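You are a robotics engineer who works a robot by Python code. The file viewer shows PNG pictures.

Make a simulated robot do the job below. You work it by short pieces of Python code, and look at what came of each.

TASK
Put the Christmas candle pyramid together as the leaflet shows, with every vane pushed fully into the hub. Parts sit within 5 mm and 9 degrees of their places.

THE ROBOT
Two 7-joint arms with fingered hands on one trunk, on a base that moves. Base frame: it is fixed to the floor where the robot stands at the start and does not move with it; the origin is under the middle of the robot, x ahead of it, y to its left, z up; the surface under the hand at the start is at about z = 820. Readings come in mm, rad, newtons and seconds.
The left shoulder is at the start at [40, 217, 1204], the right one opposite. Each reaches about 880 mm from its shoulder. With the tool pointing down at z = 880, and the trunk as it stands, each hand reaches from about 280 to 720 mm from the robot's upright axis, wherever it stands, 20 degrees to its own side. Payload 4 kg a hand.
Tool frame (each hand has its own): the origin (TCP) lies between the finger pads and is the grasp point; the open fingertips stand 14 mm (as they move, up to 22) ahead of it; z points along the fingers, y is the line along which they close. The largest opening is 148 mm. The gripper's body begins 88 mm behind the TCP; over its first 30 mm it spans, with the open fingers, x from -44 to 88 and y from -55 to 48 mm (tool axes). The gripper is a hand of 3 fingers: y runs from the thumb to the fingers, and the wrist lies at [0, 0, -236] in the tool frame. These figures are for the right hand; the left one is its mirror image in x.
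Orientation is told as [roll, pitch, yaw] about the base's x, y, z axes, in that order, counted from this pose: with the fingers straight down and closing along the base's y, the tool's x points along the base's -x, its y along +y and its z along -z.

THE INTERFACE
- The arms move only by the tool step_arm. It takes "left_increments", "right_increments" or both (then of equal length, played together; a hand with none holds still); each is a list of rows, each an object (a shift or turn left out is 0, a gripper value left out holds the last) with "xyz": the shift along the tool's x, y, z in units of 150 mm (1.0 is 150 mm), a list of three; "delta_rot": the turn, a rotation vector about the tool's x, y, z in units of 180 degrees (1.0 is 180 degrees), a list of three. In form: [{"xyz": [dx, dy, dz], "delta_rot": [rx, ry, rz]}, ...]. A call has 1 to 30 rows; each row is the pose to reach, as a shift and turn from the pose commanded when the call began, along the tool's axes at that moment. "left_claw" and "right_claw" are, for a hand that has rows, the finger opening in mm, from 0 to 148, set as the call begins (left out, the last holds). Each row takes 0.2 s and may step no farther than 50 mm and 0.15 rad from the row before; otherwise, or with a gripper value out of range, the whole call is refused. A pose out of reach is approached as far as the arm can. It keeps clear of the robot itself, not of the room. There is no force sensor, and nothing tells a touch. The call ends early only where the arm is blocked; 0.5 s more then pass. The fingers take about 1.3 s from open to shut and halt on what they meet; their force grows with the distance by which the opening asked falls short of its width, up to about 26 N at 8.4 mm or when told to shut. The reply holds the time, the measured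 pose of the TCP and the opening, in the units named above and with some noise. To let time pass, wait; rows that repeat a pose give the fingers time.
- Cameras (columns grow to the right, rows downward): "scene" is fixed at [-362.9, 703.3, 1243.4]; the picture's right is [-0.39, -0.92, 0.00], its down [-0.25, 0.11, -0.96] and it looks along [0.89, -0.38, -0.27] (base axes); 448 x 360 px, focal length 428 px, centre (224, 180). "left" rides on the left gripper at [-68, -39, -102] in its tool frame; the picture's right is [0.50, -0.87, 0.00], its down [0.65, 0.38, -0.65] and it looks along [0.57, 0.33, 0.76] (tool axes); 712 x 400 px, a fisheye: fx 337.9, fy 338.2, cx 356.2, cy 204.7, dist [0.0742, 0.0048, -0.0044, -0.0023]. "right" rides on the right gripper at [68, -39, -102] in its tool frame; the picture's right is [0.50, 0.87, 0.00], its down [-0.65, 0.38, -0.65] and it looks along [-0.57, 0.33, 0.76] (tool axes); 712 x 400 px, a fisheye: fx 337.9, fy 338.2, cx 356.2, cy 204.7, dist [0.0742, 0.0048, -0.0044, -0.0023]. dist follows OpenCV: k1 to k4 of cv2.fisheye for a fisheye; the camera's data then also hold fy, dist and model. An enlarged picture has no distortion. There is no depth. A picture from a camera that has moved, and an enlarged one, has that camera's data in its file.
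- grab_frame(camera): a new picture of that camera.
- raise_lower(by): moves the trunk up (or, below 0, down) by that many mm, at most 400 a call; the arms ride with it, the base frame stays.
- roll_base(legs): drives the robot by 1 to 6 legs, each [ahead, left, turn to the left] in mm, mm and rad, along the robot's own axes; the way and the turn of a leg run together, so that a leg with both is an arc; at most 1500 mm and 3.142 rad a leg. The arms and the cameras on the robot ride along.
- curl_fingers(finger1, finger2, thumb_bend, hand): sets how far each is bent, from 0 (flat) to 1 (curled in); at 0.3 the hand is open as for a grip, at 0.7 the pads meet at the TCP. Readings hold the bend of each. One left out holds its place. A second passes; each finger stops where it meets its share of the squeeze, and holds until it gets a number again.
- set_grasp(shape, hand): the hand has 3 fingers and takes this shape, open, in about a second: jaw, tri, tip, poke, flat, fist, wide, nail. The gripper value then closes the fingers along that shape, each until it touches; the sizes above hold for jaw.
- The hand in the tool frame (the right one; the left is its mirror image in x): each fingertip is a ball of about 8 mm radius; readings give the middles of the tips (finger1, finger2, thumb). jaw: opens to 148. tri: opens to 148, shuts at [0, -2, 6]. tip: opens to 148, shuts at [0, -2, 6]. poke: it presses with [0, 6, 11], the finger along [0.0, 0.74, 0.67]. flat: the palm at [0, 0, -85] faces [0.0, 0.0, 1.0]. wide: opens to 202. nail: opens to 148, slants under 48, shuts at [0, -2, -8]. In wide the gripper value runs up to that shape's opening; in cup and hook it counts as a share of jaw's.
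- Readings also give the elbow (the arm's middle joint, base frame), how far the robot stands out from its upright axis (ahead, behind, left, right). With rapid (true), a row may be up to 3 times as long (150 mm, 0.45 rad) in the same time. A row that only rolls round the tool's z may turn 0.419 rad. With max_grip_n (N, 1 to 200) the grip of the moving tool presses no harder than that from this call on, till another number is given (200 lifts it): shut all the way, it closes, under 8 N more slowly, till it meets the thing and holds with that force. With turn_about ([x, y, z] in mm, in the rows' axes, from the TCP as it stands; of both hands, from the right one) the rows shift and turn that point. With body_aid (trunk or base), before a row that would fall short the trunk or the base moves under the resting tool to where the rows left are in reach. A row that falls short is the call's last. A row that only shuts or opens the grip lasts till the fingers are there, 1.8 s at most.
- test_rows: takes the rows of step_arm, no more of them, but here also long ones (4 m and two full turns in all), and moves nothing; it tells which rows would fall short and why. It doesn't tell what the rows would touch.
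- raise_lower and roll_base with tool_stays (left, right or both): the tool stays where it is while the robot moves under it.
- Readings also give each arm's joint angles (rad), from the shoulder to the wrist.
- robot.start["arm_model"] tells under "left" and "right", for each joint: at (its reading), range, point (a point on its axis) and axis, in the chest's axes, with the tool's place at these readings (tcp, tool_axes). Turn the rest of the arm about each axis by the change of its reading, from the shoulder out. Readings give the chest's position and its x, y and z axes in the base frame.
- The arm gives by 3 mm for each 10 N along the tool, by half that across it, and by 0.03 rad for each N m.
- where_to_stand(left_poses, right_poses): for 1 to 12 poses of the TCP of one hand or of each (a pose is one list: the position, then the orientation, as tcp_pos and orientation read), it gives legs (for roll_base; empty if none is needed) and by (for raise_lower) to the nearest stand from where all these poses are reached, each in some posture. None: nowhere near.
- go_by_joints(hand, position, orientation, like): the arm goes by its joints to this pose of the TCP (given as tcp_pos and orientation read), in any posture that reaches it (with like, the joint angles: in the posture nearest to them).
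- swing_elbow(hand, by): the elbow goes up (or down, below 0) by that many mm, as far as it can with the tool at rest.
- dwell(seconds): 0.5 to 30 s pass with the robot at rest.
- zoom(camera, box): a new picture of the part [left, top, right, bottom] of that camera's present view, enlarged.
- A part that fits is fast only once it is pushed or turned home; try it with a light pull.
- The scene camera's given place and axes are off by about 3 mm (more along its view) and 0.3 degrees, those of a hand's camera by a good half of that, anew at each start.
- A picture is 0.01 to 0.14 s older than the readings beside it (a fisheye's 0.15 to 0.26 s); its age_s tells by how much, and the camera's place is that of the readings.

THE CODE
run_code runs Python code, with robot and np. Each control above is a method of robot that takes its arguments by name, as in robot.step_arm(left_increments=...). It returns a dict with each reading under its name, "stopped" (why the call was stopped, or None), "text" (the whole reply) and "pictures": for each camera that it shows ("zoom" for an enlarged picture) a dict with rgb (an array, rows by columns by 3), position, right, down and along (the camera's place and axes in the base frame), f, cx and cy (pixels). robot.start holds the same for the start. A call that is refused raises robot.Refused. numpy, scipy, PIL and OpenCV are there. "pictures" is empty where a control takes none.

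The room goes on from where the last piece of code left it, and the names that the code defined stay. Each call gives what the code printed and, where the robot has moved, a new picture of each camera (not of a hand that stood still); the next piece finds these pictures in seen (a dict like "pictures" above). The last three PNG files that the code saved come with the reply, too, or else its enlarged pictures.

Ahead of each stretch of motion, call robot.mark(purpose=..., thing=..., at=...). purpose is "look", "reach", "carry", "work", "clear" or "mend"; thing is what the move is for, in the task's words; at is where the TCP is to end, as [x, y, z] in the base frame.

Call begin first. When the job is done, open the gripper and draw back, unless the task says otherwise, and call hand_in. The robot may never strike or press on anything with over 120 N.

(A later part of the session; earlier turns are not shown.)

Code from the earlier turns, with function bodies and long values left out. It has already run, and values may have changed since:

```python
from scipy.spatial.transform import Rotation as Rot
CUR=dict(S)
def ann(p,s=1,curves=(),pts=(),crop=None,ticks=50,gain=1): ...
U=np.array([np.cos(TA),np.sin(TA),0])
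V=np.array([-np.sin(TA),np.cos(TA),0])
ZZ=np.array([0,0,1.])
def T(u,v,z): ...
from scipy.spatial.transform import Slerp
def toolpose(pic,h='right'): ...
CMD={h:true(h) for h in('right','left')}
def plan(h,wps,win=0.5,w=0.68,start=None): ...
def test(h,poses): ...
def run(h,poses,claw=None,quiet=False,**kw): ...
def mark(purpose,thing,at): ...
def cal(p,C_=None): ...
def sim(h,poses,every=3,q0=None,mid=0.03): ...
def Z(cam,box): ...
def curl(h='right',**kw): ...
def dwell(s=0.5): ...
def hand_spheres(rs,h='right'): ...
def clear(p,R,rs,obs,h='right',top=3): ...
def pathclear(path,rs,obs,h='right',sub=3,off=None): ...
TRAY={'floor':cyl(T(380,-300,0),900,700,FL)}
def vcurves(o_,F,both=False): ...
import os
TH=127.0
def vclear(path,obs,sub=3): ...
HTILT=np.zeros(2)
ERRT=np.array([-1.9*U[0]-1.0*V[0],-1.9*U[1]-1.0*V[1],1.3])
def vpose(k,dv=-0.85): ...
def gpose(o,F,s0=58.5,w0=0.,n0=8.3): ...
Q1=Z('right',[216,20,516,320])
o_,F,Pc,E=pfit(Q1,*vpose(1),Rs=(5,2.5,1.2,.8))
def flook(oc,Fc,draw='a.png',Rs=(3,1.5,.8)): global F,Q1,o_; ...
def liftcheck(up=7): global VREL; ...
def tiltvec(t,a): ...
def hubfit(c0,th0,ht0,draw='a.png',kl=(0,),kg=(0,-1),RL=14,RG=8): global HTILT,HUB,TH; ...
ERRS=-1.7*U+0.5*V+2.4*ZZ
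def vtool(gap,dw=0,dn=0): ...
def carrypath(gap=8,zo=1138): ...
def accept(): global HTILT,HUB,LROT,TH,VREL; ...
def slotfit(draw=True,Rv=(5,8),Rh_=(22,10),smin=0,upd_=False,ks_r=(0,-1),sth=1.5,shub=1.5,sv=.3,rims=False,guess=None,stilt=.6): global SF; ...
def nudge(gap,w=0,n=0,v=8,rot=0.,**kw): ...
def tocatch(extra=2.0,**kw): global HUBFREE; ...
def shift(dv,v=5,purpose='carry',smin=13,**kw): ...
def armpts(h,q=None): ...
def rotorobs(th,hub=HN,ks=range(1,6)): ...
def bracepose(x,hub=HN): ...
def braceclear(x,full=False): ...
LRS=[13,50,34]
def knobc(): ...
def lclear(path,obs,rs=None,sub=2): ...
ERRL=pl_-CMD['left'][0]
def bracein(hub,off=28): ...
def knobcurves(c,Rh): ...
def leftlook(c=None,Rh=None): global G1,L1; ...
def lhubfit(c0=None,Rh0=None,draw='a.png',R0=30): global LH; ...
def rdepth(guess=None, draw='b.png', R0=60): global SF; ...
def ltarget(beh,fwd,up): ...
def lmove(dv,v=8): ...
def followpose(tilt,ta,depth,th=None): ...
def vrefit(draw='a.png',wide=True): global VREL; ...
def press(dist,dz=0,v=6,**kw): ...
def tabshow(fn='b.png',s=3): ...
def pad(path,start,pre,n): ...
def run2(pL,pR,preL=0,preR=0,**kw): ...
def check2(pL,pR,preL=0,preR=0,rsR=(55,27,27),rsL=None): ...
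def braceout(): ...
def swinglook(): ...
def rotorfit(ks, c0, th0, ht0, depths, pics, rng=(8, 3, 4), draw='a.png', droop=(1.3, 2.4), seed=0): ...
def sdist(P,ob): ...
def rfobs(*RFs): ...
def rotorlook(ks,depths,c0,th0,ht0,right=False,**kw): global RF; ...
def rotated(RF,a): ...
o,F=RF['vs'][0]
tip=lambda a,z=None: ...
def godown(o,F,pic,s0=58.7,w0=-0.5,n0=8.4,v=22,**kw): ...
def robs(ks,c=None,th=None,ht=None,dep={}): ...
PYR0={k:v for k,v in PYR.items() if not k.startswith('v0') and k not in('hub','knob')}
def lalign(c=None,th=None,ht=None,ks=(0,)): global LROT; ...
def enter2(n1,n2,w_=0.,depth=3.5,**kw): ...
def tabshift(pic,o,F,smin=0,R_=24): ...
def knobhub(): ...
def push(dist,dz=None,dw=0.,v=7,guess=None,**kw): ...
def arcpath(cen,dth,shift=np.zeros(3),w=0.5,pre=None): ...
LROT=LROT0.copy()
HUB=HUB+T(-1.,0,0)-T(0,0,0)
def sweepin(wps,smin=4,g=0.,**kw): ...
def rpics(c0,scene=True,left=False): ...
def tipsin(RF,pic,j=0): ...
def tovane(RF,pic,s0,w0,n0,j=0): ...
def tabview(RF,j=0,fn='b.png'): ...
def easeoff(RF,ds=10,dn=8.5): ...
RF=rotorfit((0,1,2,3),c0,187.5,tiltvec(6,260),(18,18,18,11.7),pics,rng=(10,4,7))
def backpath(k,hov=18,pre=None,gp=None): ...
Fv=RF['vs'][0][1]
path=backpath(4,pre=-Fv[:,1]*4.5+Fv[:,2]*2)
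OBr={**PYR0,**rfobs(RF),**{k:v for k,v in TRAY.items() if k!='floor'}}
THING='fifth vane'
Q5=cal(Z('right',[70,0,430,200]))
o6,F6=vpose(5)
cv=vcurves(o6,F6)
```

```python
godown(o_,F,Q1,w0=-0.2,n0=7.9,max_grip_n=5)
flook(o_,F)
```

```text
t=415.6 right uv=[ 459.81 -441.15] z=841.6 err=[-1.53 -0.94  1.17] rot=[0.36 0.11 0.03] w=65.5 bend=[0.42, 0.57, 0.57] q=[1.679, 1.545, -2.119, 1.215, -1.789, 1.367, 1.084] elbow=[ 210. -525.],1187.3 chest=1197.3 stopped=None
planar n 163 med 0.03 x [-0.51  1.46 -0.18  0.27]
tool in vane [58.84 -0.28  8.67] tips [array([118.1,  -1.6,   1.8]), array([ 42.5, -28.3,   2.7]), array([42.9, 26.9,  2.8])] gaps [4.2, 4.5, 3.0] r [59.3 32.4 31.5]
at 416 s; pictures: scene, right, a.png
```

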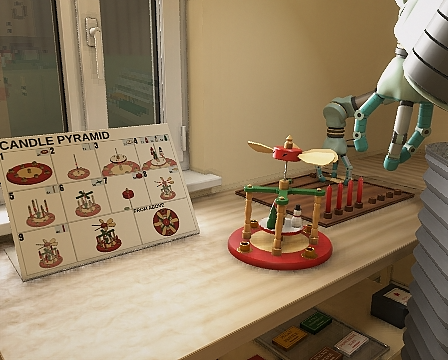

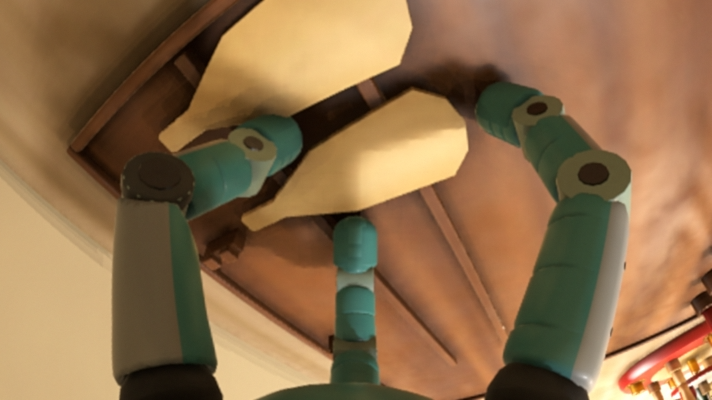

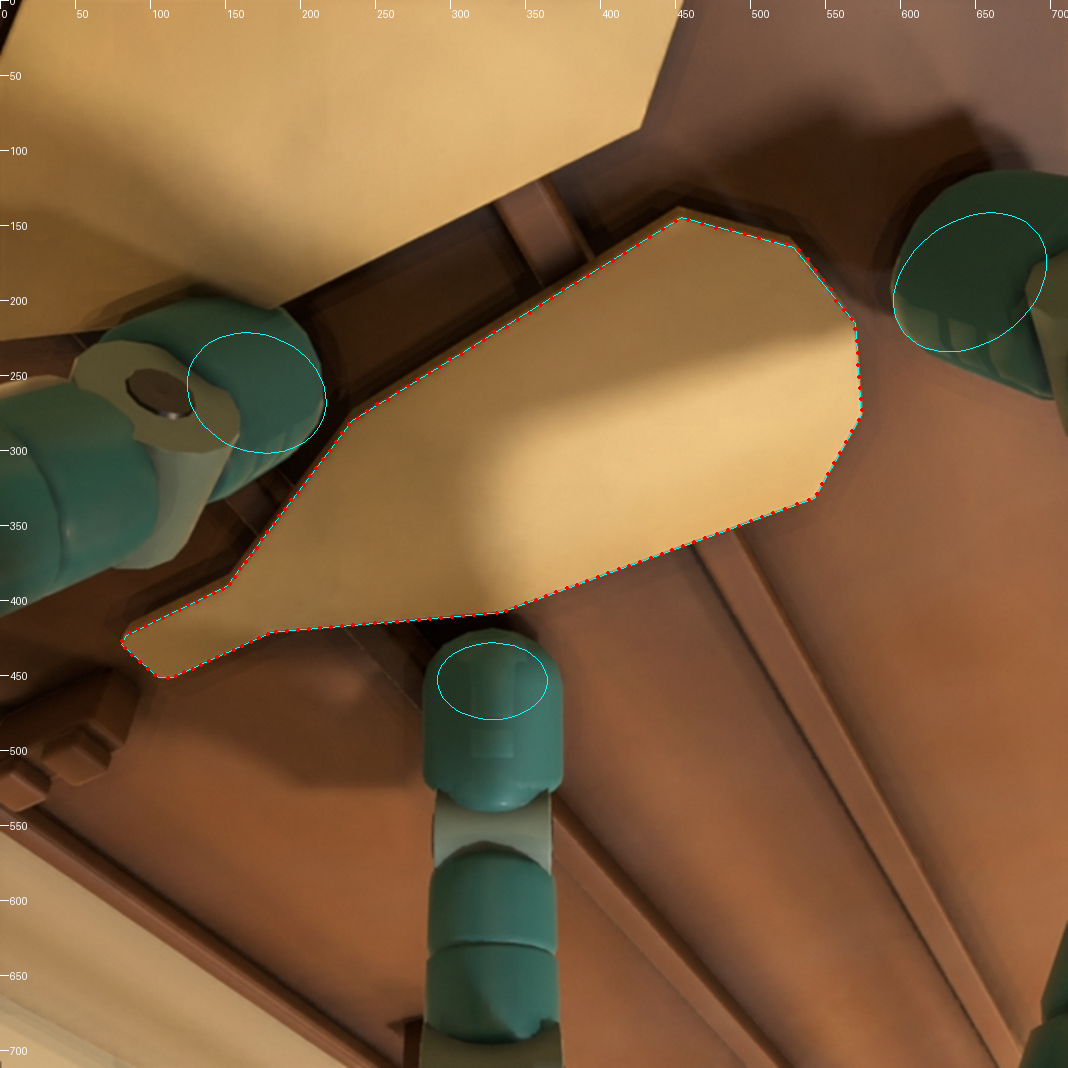

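```python
curl('right',finger1=.459,finger2=.609,thumb_bend=.606); dwell(0.6)
flook(o_,F)
```

```text
[0.45, 0.59, 0.6] [[47.6, 27.0, 6.1], [-24.0, 13.4, 5.5], [-0.1, -27.0, 5.6]] None
417.2 [0.45, 0.59, 0.6] [[47.6, 27.0, 6.1], [-24.0, 13.4, 5.5], [-0.6, -25.9, 5.6]]
planar n 144 med 0.034 x [-0.41  1.37  1.13  1.9 ]
tool in vane [58.82  0.96  7.81] tips [array([113.5,  -0.3,   1.7]), array([ 44. , -22.2,   2.4]), array([46. , 23.5,  2.2])] gaps [-0.5, -1.7, -1.3] r [54.7 27.5 25.9]
at 417 s; pictures: scene, right, a.png
```

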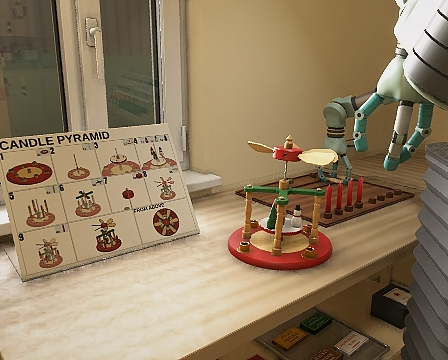

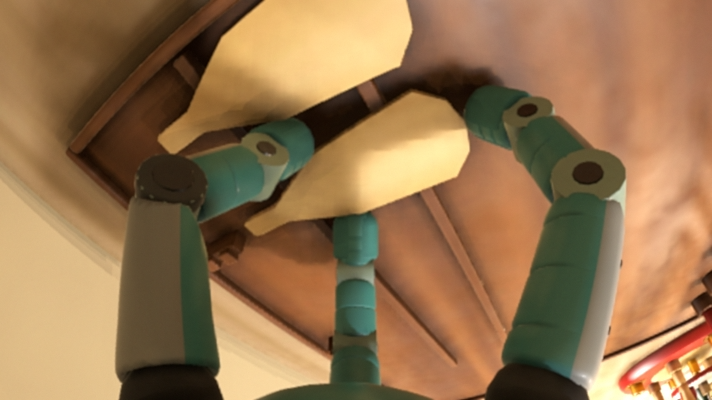

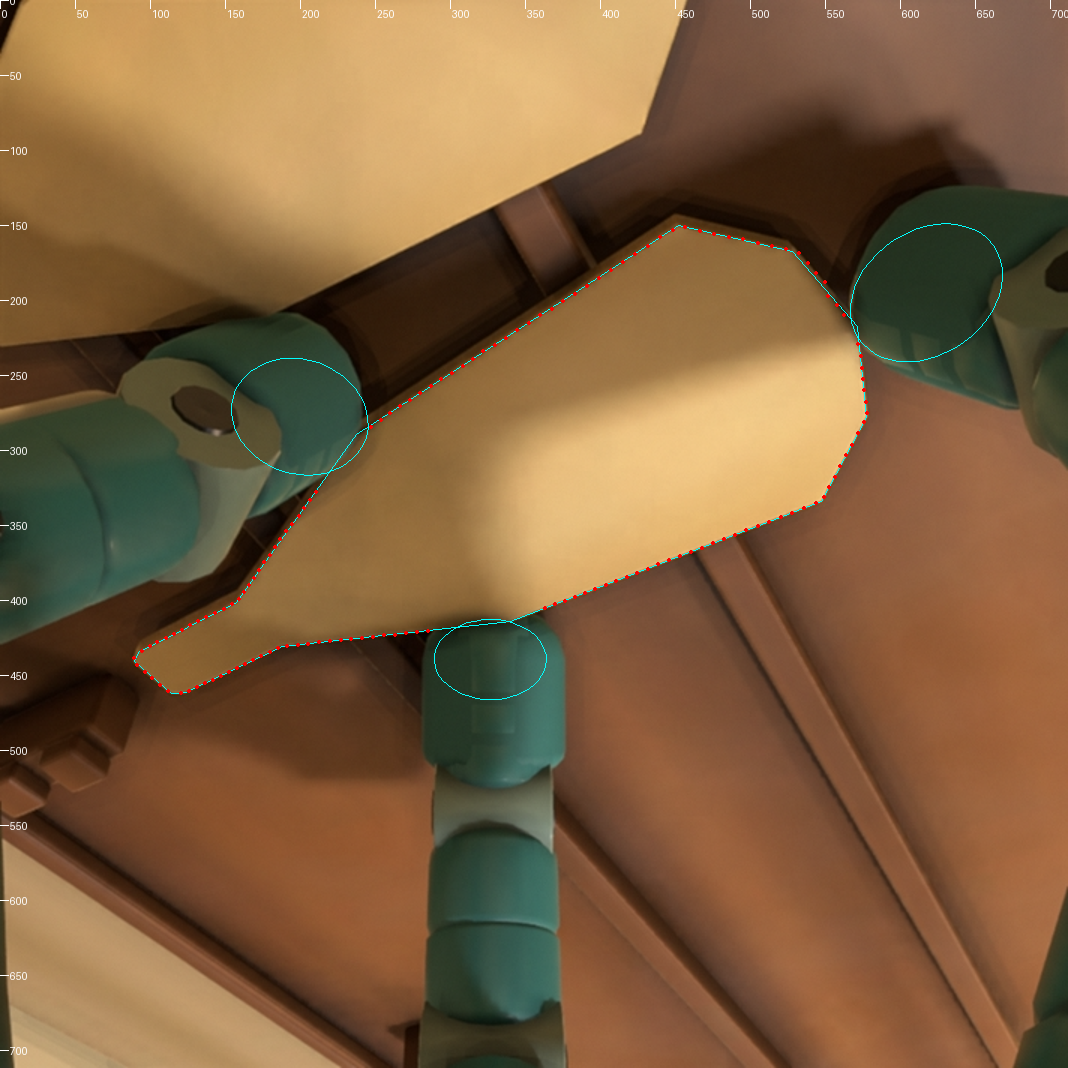

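```python
pt,Rt=toolpose(Q1); VREL=(Rt.T@(o_-pt),Rt.T@F)
liftcheck(); os.replace('a.png','b.png')
LROT0=LROT.copy()
hubfit(T(176.5,87,1044.5),124.5,tiltvec(6.3,262),RL=14,RG=6); lalign(); hubfit(HUB,TH,HTILT,RL=3,RG=2); LROT=LROT0.copy()
```

```text
t=418.4 right uv=[ 459.53 -440.77] z=847.5 err=[-1.9  -0.64  0.09] rot=[ 0.4   0.08 -0.06] w=56.7 bend=[0.45, 0.6, 0.6] q=[1.693, 1.553, -2.103, 1.225, -1.817, 1.398, 1.08] elbow=[ 208. -524.],1184.1 chest=1197.3 stopped=None
vanefit n 142 med|r| 0.03 out 6 d [-0.51  0.49 -0.07] rot [ 1.07 -0.19 -1.12]
tool in vane [59.34  0.7   7.85] vane rot vs nominal [ 1.22 -0.17  0.59] tips [array([112.9,  -0.2,   1.5]), array([ 45. , -22.8,   2.7]), array([46.3, 23.9,  1.4])]
tool in vane [59.34  0.7   7.85] tips [array([112.9,  -0.2,   1.5]), array([ 45. , -22.8,   2.7]), array([46.3, 23.9,  1.4])] gaps [-1.1, -1.5, -1.1] r [53.6 27.4 26.7]
vane z 839.4 839.7
[(111, 1.35), (9, 0.76), (127, 0.64), (70, 0.72)] hub [175.3  88.8] 1045.2 th 122.6 tilt (6.14, 269.0)
lrot [-0.18  0.16  0.59] x [-0.68 -0.05  0.2 ] n 135 med 0.61
[(112, 0.5), (36, 0.46), (135, 0.57), (69, 0.51)] hub [175.5  88.6] 1045.1 th 122.5 tilt (6.09, 267.0)
at 418 s; pictures: scene, right, b.png, a.png
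```

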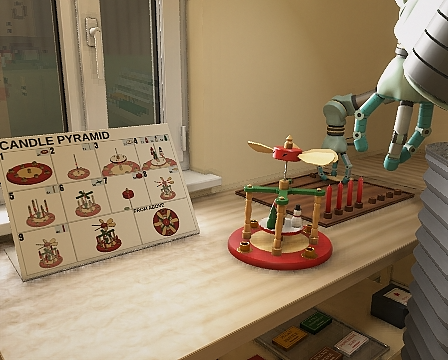

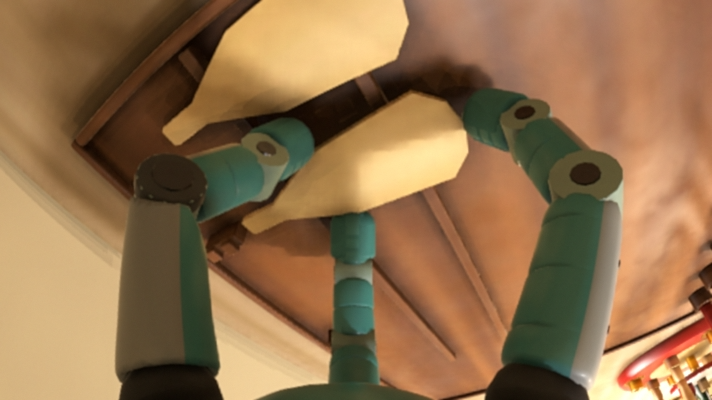

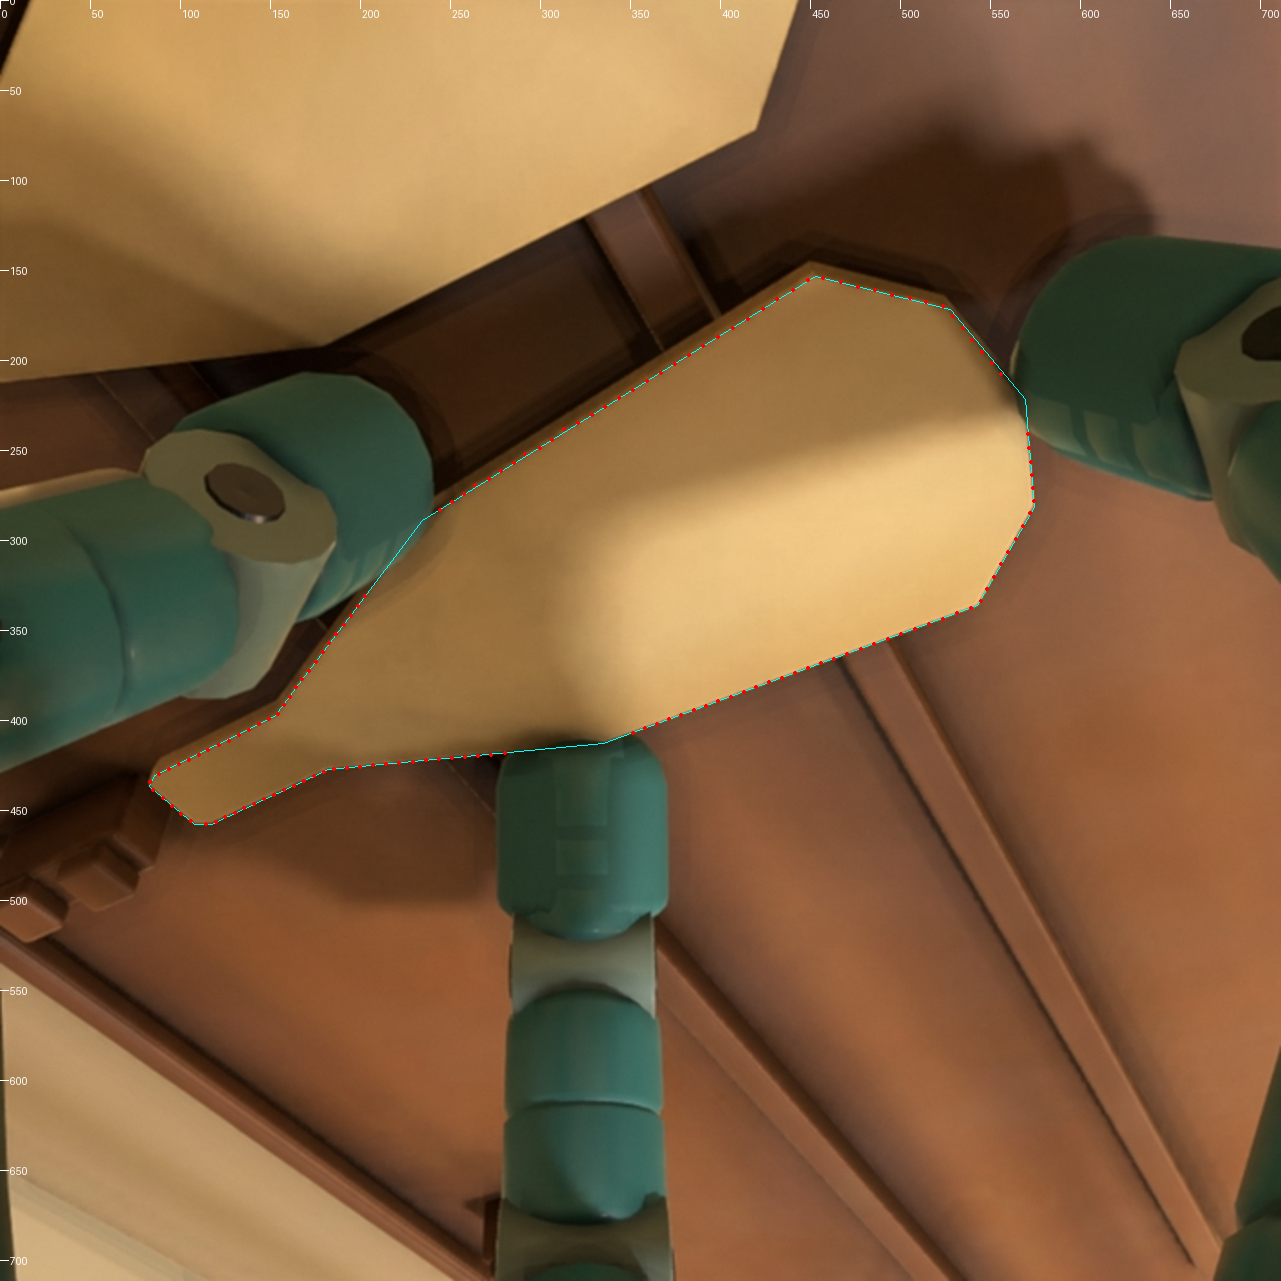

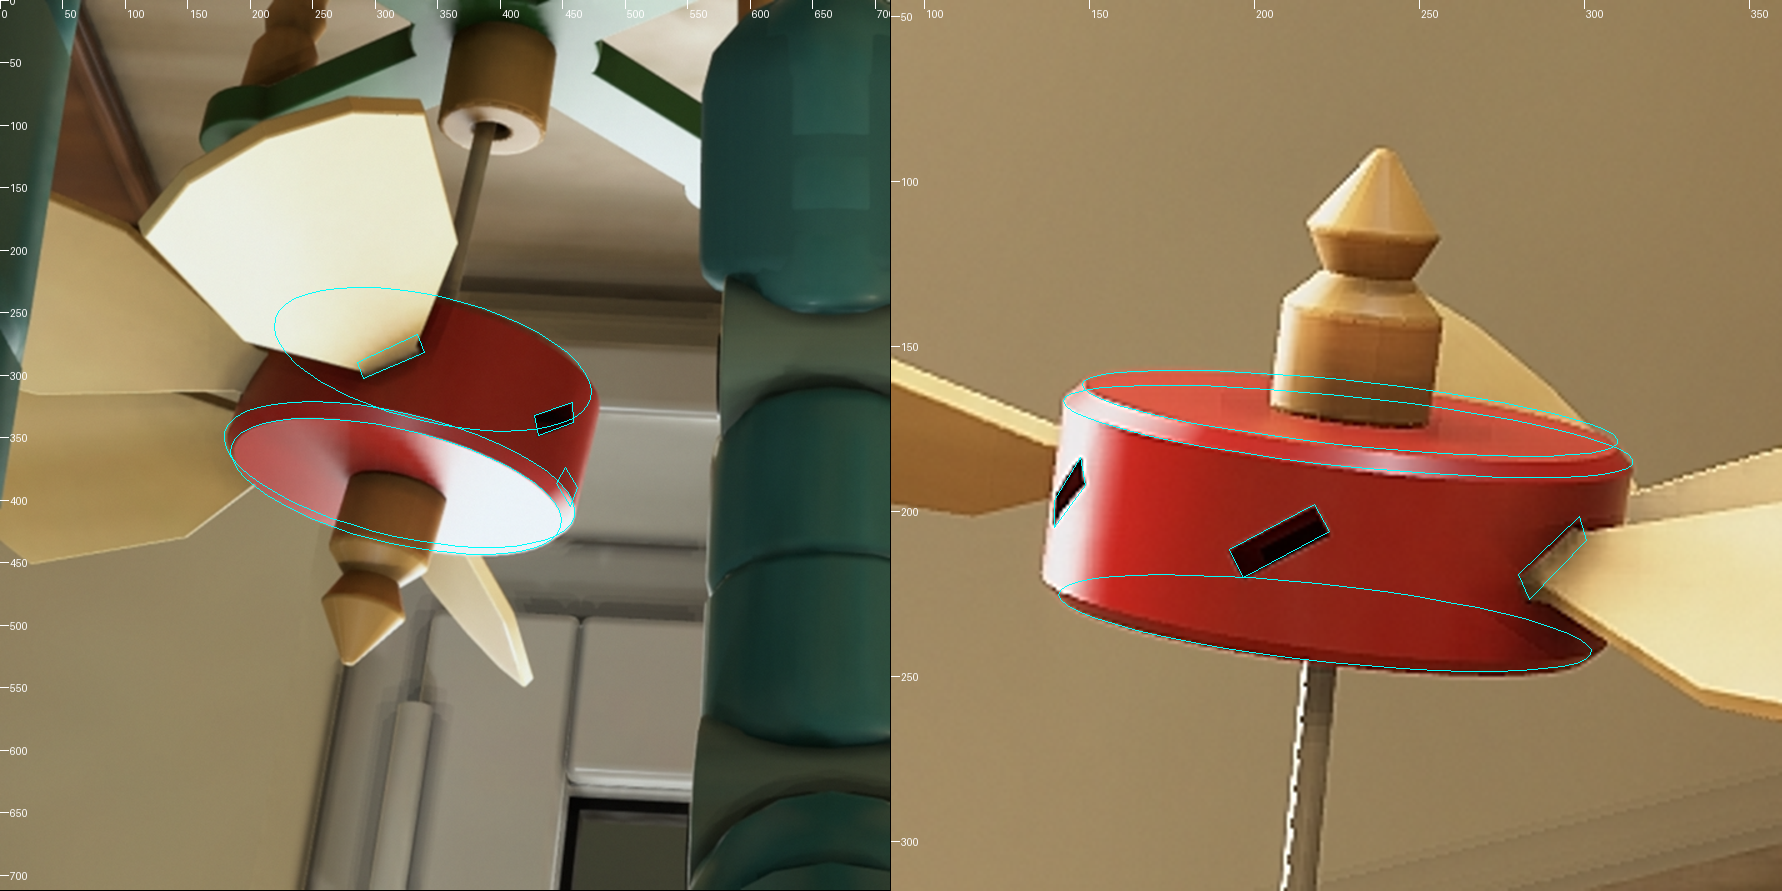

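```python
HUB=HUB+T(-0.8,-0.6,0)-T(0,0,0)
path=carrypath(gap=6.5,zo=1142)
OB={**PYR0,**robs((1,2,3,4),dep={4:11.7}),**{k:v for k,v in TRAY.items() if k!='floor'}}
r=test('right',path); c1=pathclear(path,[54,27,27],OB); c2=vclear(path,OB); print(c1); print(c2)
pe,Re=vtool(-18); print(sim('right',path+[(pe,Re)]))
```

```text
28 rows: every row is in reach
right fingertips at the last pose, as now bent (base frame): [[333.0, 305.0, 1059.0], [395.0, 274.0, 1042.0], [368.0, 244.0, 1066.0]]
[(34.8, 'knob', 'f1t', 17), (40.6, 'hub', 'thd', 27), (43.8, 'V1', 'tht', 27), (45.6, 'V3', 'f1t', 14), (60.4, 'shaft', 'f2t', 20)]
[(2.4, 'hub', 27), (24.4, 'knob', 21), (24.6, 'V1', 27), (28.2, 'shaft', 27)]
0 [ 462. -441.] 851.0 [ 1.67  1.53 -2.08  1.2  -1.82  1.41  1.08] e 0.0 elb [ 213. -521.] 1187.0 wr [ 462. -440.] 1087.0
3 [ 454. -419.] 900.0 [ 1.73  1.57 -1.94  1.32 -2.01  1.64  1.12] e 0.0 elb [ 206. -531.] 1191.0 wr [ 455. -417.] 1136.0
6 [ 421. -320.] 961.0 [ 1.79  1.49 -1.81  1.57 -2.17  1.91  1.48] e 0.0 elb [ 223. -509.] 1203.0 wr [ 425. -316.] 1197.0
9 [ 385. -213.] 1022.0 [ 1.85  1.3  -1.74  1.67 -2.18  2.1   1.83] e 0.0 elb [ 256. -450.] 1228.0 wr [ 392. -208.] 1257.0
12 [ 343. -107.] 1078.0 [ 1.9   1.04 -1.68  1.64 -2.13  2.22  2.17] e 0.0 elb [ 279. -364.] 1262.0 wr [ 356. -100.] 1314.0
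15 [271.  -9.] 1116.0 [ 1.9   0.77 -1.6   1.56 -2.06  2.31  2.56] e 0.0 elb [ 279. -266.] 1288.0 wr [299.   5.] 1350.0
18 [197.  84.] 1137.0 [ 1.87  0.48 -1.54  1.37 -2.    2.35  2.84] e 0.0 elb [ 252. -165.] 1299.0 wr [243. 106.] 1367.0
21 [136. 161.] 1119.0 [ 1.81  0.22 -1.54  1.09 -1.94  2.35  2.91] e 0.0 elb [208. -80.] 1285.0 wr [206. 194.] 1342.0
24 [126. 173.] 1072.0 [ 1.72  0.14 -1.6   0.89 -1.86  2.38  2.77] e 0.0 elb [195. -54.] 1250.0 wr [233. 222.] 1277.0
27 [127. 171.] 1058.0 [ 1.69  0.15 -1.62  0.89 -1.84  2.35  2.78] e 0.0 elb [197. -54.] 1242.0 wr [237. 221.] 1260.0
28 [140. 150.] 1056.0 [ 1.69  0.22 -1.61  0.98 -1.83  2.34  2.8 ] e 0.0 elb [215. -76.] 1241.0 wr [250. 201.] 1258.0
[ 1.69  0.22 -1.61  0.98 -1.83  2.34  2.8 ]
at 418 s; pictures: scene
```

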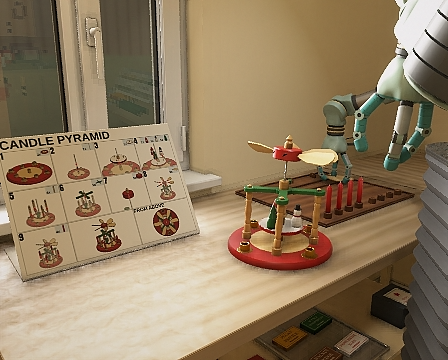

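```python
mark('carry',THING,path[-1][0]); run('right',path)
vrefit(wide=False,draw='b.png'); d,rv=slotfit(Rv=(6,16),shub=2.5,Rh_=(26,20))
```

```text
t=425.4 right uv=[126.02 169.81] z=1059.7 err=[-0.76 -1.38  1.52] rot=[ 0.1   0.23 -0.05] w=56.4 bend=[0.45, 0.6, 0.6] q=[1.696, 0.187, -1.576, 0.977, -1.84, 2.34, 2.841] elbow=[205. -64.],1240.2 chest=1194.6 stopped=None
vane moved [-0.26 -0.43 -0.4  -0.27 -0.71  0.39] n 88 med 0.35
tool in vane [59.71  0.82  7.77] tips [array([113.2,  -0.4,   0.7]), array([ 43.9, -20.7,   2.7]), array([46.7, 24.1,  1.6])] gaps [-0.8, -3.0, -1.0] r [53.6 26.6 26.7]
vane az 122.6 pitch 6.0 slant 31.4 z at mouth 1048.6
n/med [(65, 0.19), (49, 0.94), (51, 0.48), (12, 1.19), (94, 0.22), (86, 0.31), (36, 0.3), (36, 0.34)]
x [ 2.95 -2.21 -0.59 -0.11  0.65 -0.22  0.01  0.18  0.18 -0.26  0.52 -0.4  -0.25 -0.13 -0.35]
TAB gap 8.72 w 1.13 n -1.07 rot(roll,pitch,yaw) [ 0.17 -0.07 -0.03] hub uv [177.04  85.16] z 1044.53 th 122.43 tilt (6.7, 264.0)
at 425 s; pictures: scene, right, b.png, a.png
```

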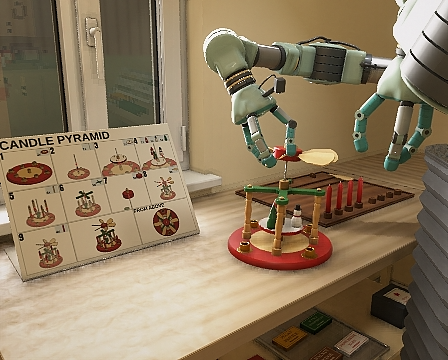

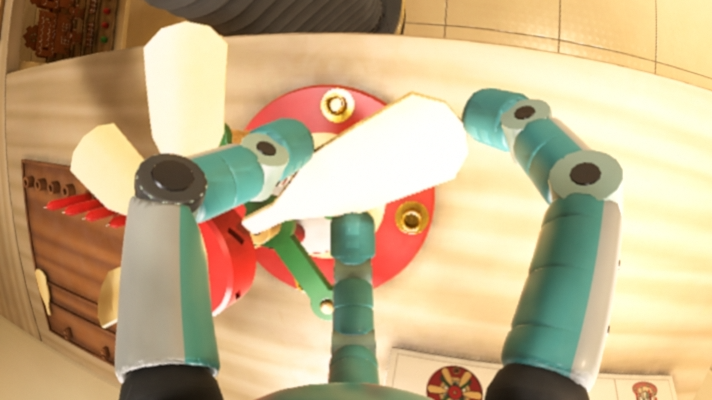

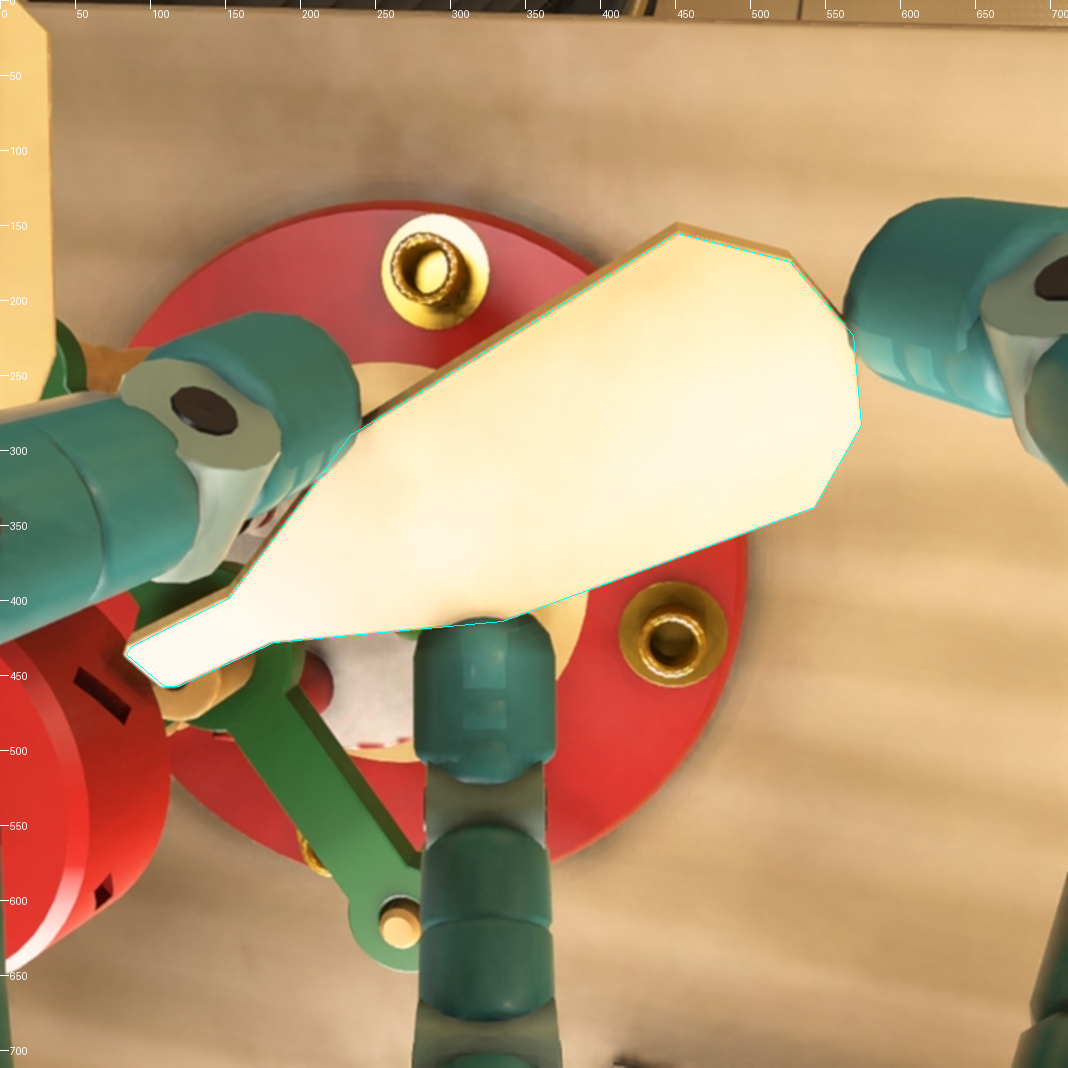

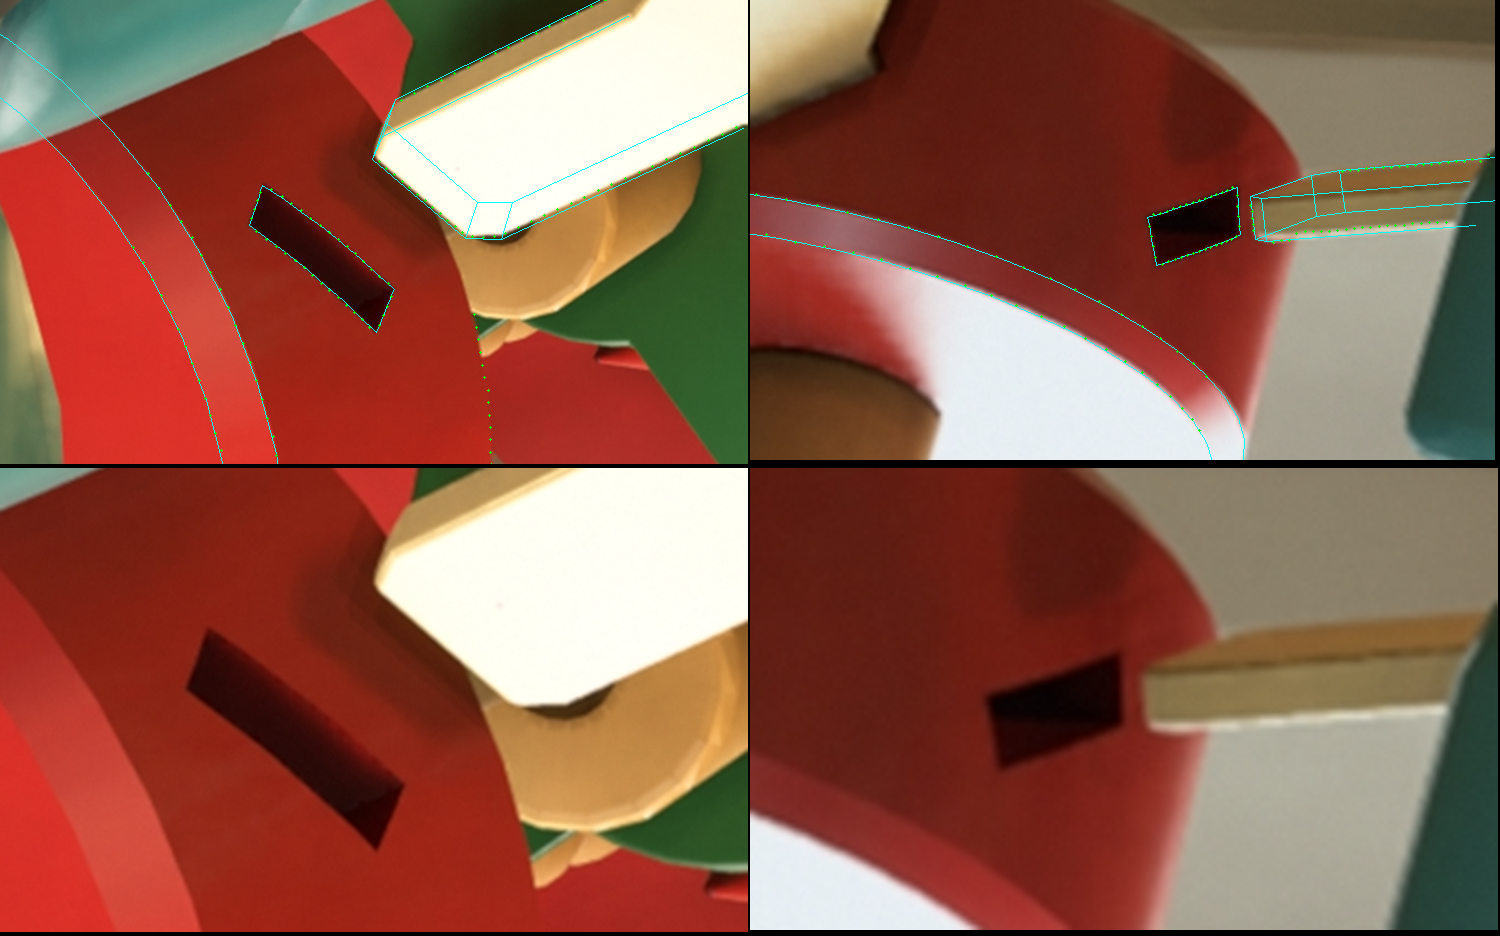

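```python
nudge(1.8,-0.1,-0.2,v=10,Rv=(6,10))
```

```text
t=426.6 right uv=[129.52 165.8 ] z=1059.1 err=[-2.44 -0.78  1.44] rot=[0.14 0.22 0.02] w=56.4 bend=[0.45, 0.6, 0.6] q=[1.696, 0.202, -1.58, 0.988, -1.838, 2.342, 2.836] elbow=[212. -70.],1241.0 chest=1194.6 stopped=None
n/med [(66, 0.14), (48, 0.6), (50, 0.4), (10, 1.59), (97, 0.21), (84, 0.17), (25, 0.16), (12, 0.37)]
x [-0.06  0.97 -0.66  0.06  0.09 -0.05  0.06  0.03  0.03  0.14  0.04 -0.06  0.1   0.1   0.09]
TAB gap 2.49 w 0.54 n -0.47 rot(roll,pitch,yaw) [ 0.34 -0.06 -0.12] hub uv [177.22  86.12] z 1043.87 th 122.48 tilt (6.77, 264.0)
asked [-6.92 -1.23  0.87] got [-6.23 -0.59  0.6 ]
at 427 s; pictures: scene, right, a.png
```

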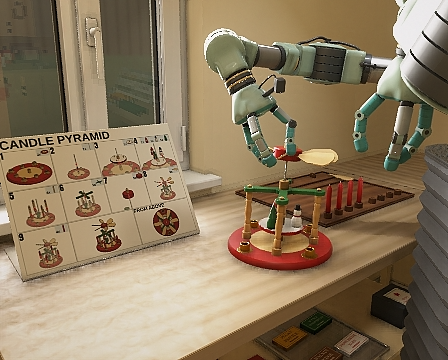

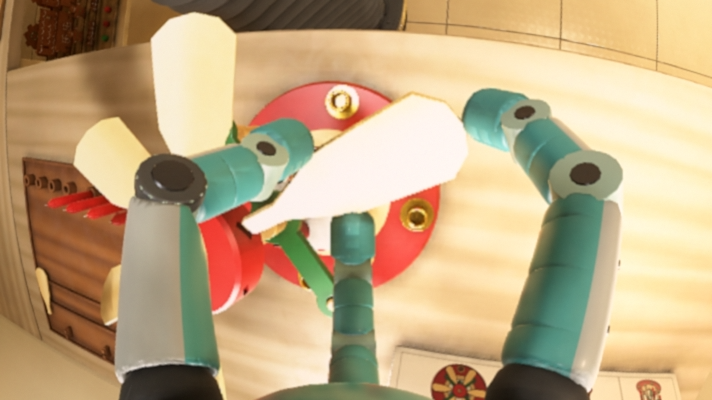

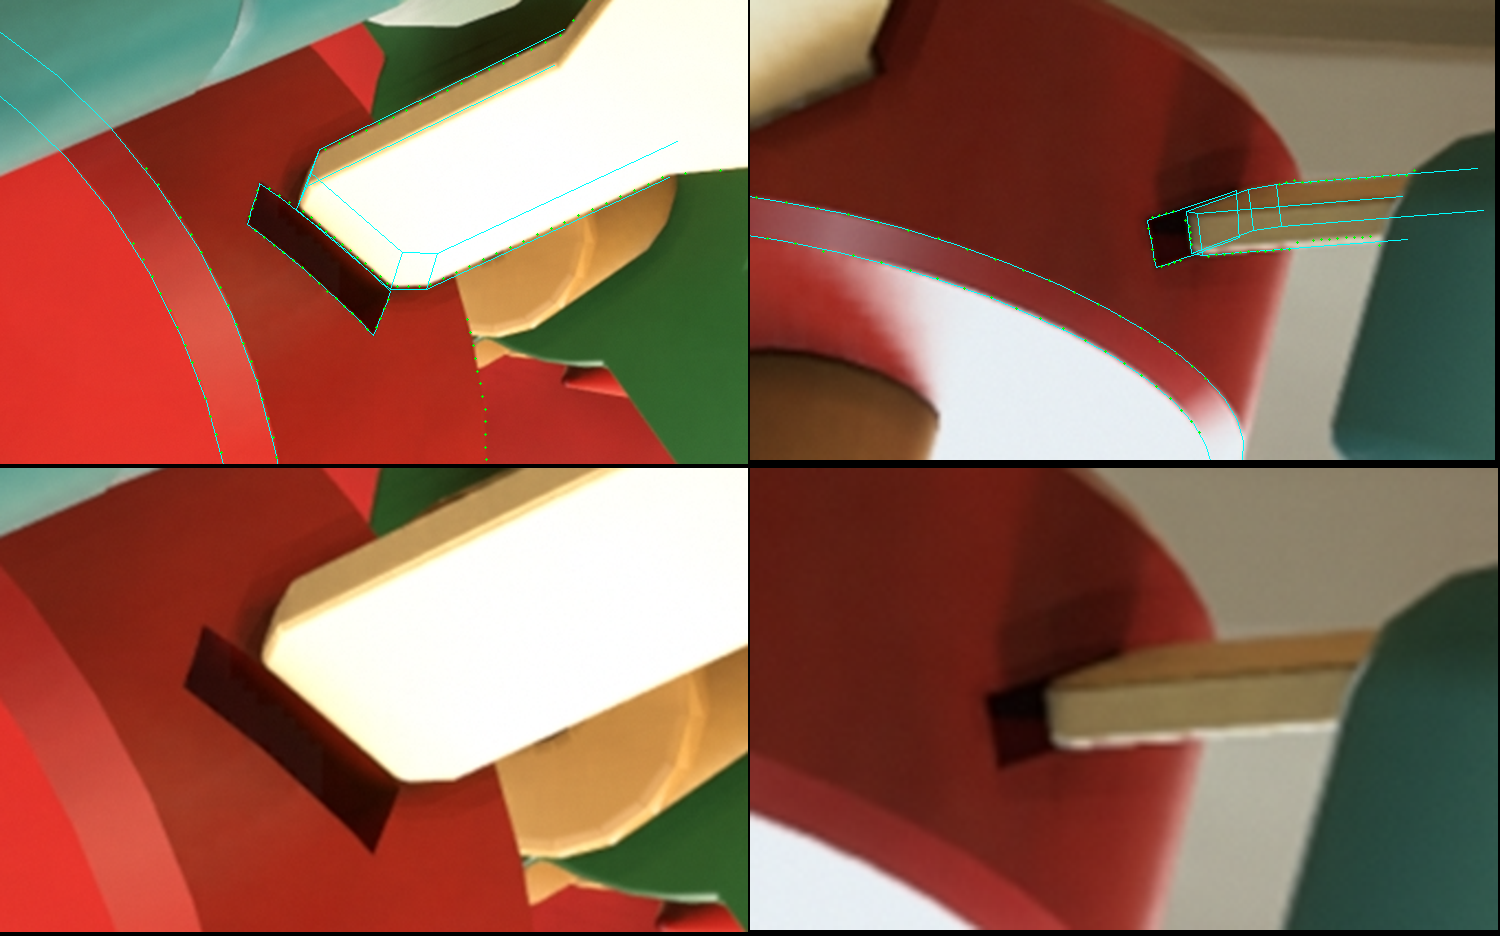

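```python
sweepin([(-1.2,0.0,-0.65,5),(-3.8,-0.1,0.3,2.4)],g=1.)
```

```text
t=429.0 right uv=[134.74 160.21] z=1059.3 err=[-1.24 -1.31  1.9 ] rot=[ 0.11  0.24 -0.05] w=56.4 bend=[0.45, 0.6, 0.6] q=[1.696, 0.22, -1.581, 1.004, -1.838, 2.342, 2.833] elbow=[213. -73.],1241.7 chest=1194.6 stopped=None
n/med [(50, 0.2), (37, 0.26), (51, 0.45), (8, 1.7), (89, 0.18), (89, 0.22), (1, 0.1), (0, 0)]
x [-0.42 -0.08  0.55 -0.28  0.13  0.13 -0.01  0.01  0.02  0.08 -0.06  0.03  0.   -0.05 -0.08]
TAB gap -4.66 w -0.39 n -0.06 rot(roll,pitch,yaw) [0.5  0.19 0.02] hub uv [177.33  85.31] z 1044.33 th 122.20 tilt (6.92, 265.0)
got [-7.15 -0.93  0.4 ] hub [-0.7  0.6  0.3]
at 429 s; pictures: scene, right, a.png
```

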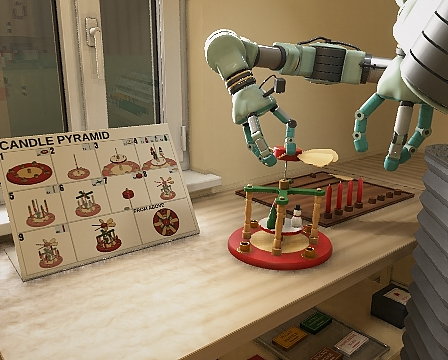

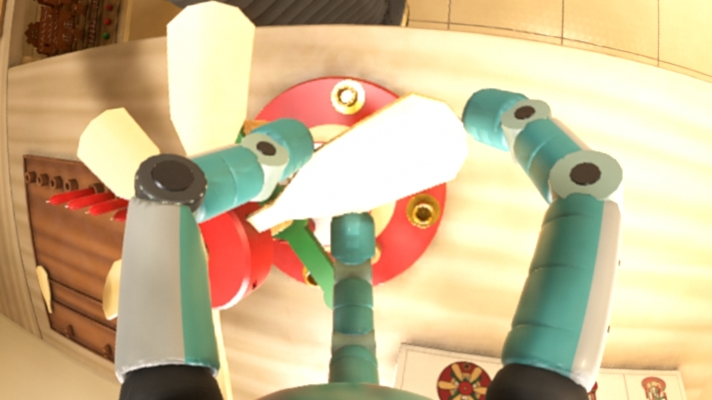

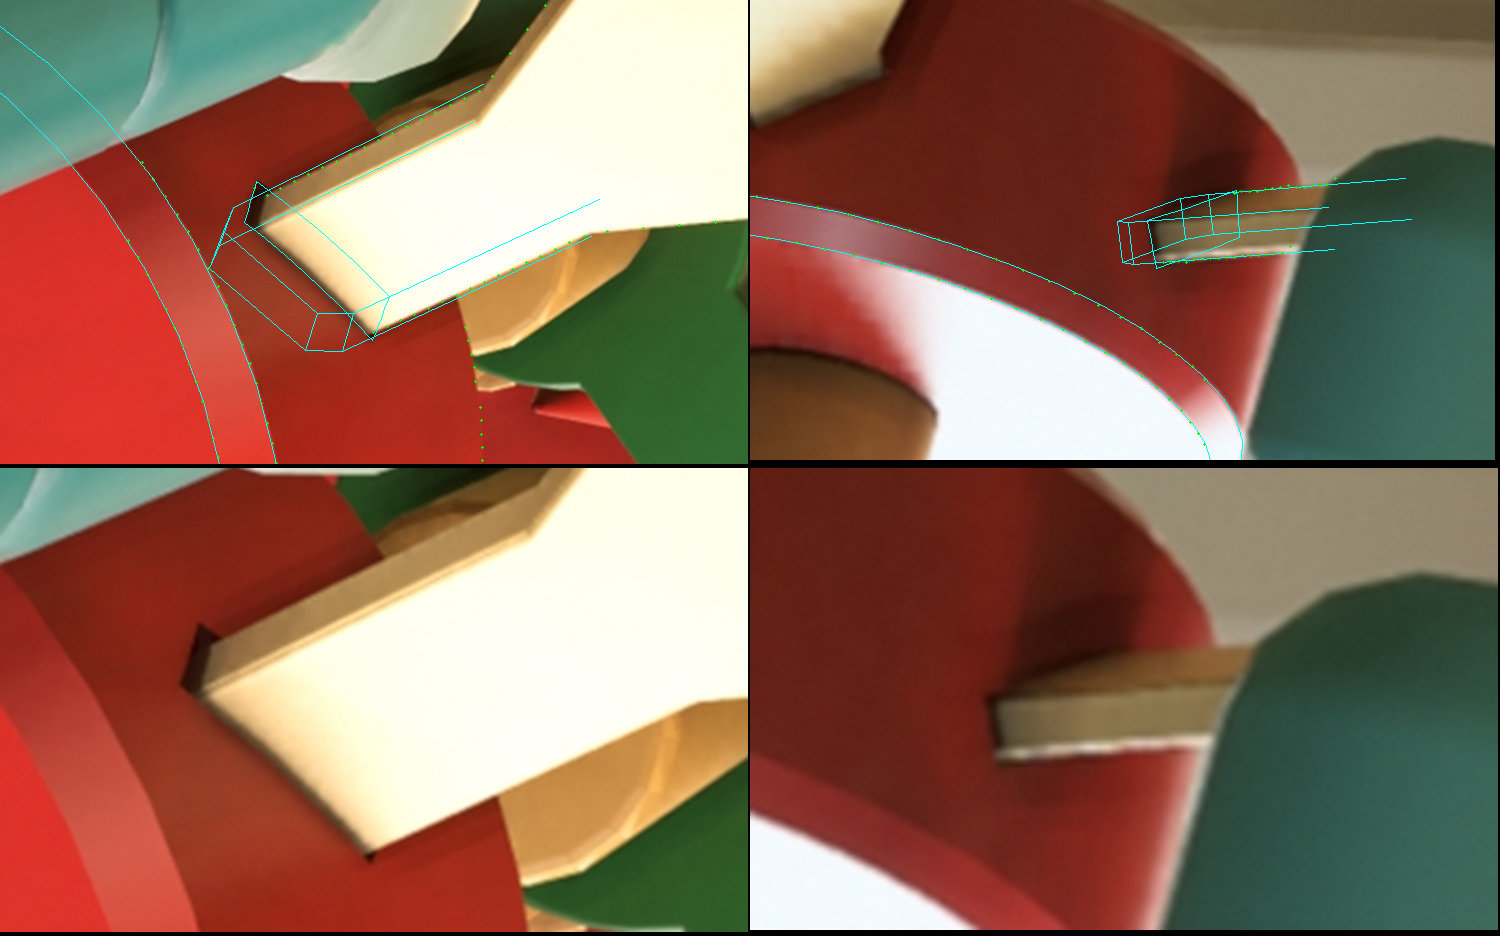

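```python
accept()
pL,pb,Rb,back=bracein(knobhub(),off=26)
OB={**PYR0,**robs((1,2,3,4),dep={4:11.7}),'held':('plate',SF['o'],SF['F'])}; print(lclear(pL,OB)); test('left',pL)
def handgap2(pl,Rl,pr,Rr,rsL=None,rsR=(54,27,27)):
    SL_,ll=hand_spheres(list(rsL or LRS),'left'); SR_,lr=hand_spheres(list(rsR),'right'); Pl=SL_[:,:3]@Rl.T+pl; Pr=SR_[:,:3]@Rr.T+pr
    dd=np.linalg.norm(Pl[:,None]-Pr[None],axis=2)-SL_[:,3][:,None]-SR_[None,:,3]; a,b=np.unravel_index(dd.argmin(),dd.shape); return round(float(dd.min()),1),str(ll[a]),str(lr[b])
pr,Rr=toolpose(CUR['right'])
for dd in (0,10,18): print(dd,handgap2(pb+ERRL+ZZ*2,Rb,pr-SF['Fs'][:,0]*dd,Rr), handgap2(pb+ERRL+ZZ*2,Rb,pr-SF['Fs'][:,0]*dd,Rr,rsL=(13,50,22)))
print(check2(pL+[(pb,Rb)],plan('right',[(CMD['right'][0]-SF['Fs'][:,0]*18,CMD['right'][1],100)],win=.2),0,len(pL),rsR=(54,27,27)))
```

```text
[(9.1, 'knob', 'tht', 13), (11.3, 'hub', 'f1t', 13), (24.7, 'V2', 'f1t', 13), (29.2, 'Rthm', 'thd', 11), (32.1, 'V1', 'f1t', 13), (33.0, 'V3', 'f1t', 13), (39.2, 'shaft', 'f1t', 13)]
14 rows: every row is in reach
left fingertips at the last pose, as now bent (base frame): [[445.0, 170.0, 1077.0], [492.0, 139.0, 1096.0], [454.0, 202.0, 1104.0]]
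0 (28.0, 'thm', 'body') (31.1, 'thm', 'thp')
10 (18.7, 'thm', 'thp') (21.3, 'thm', 'thp')
18 (11.0, 'thm', 'thp') (13.5, 'thm', 'thp')
hands (12.4, 15, 'thm', 'thp') arm (35.1, 14) 16 rows every row is in reach
left fingertips at the last pose, as now bent (base frame): [[464.0, 185.0, 1067.0], [510.0, 155.0, 1086.0], [472.0, 217.0, 1094.0]]
right fingertips at the last pose, as now ben
True
at 429 s; pictures: scene
```

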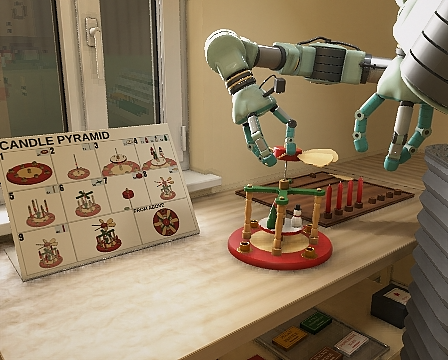

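```python
mark('reach','steady the hub by its knob',pb); run('left',pL); lhubfit()
```

```text
t=433.4 left uv=[175.97  54.  ] z=1091.1 err=[-0.62  0.03  0.41] rot=[ 0.14  0.16 -0.05] w=27.7 bend=[0.67, 0.47, 0.56] q=[1.901, -0.035, -1.648, 1.986, -2.628, 1.73, 1.984] elbow=[-109.  228.],1310.6 chest=1193.4 stopped=None
n 171 med 0.18 x [-0.06 -2.23  0.29 -0.01  0.27] f1: r 25.7 az 252 above top 23.7; behind(307) 14.5 fwd(37) -21.0
at 434 s; pictures: scene, left, a.png
```

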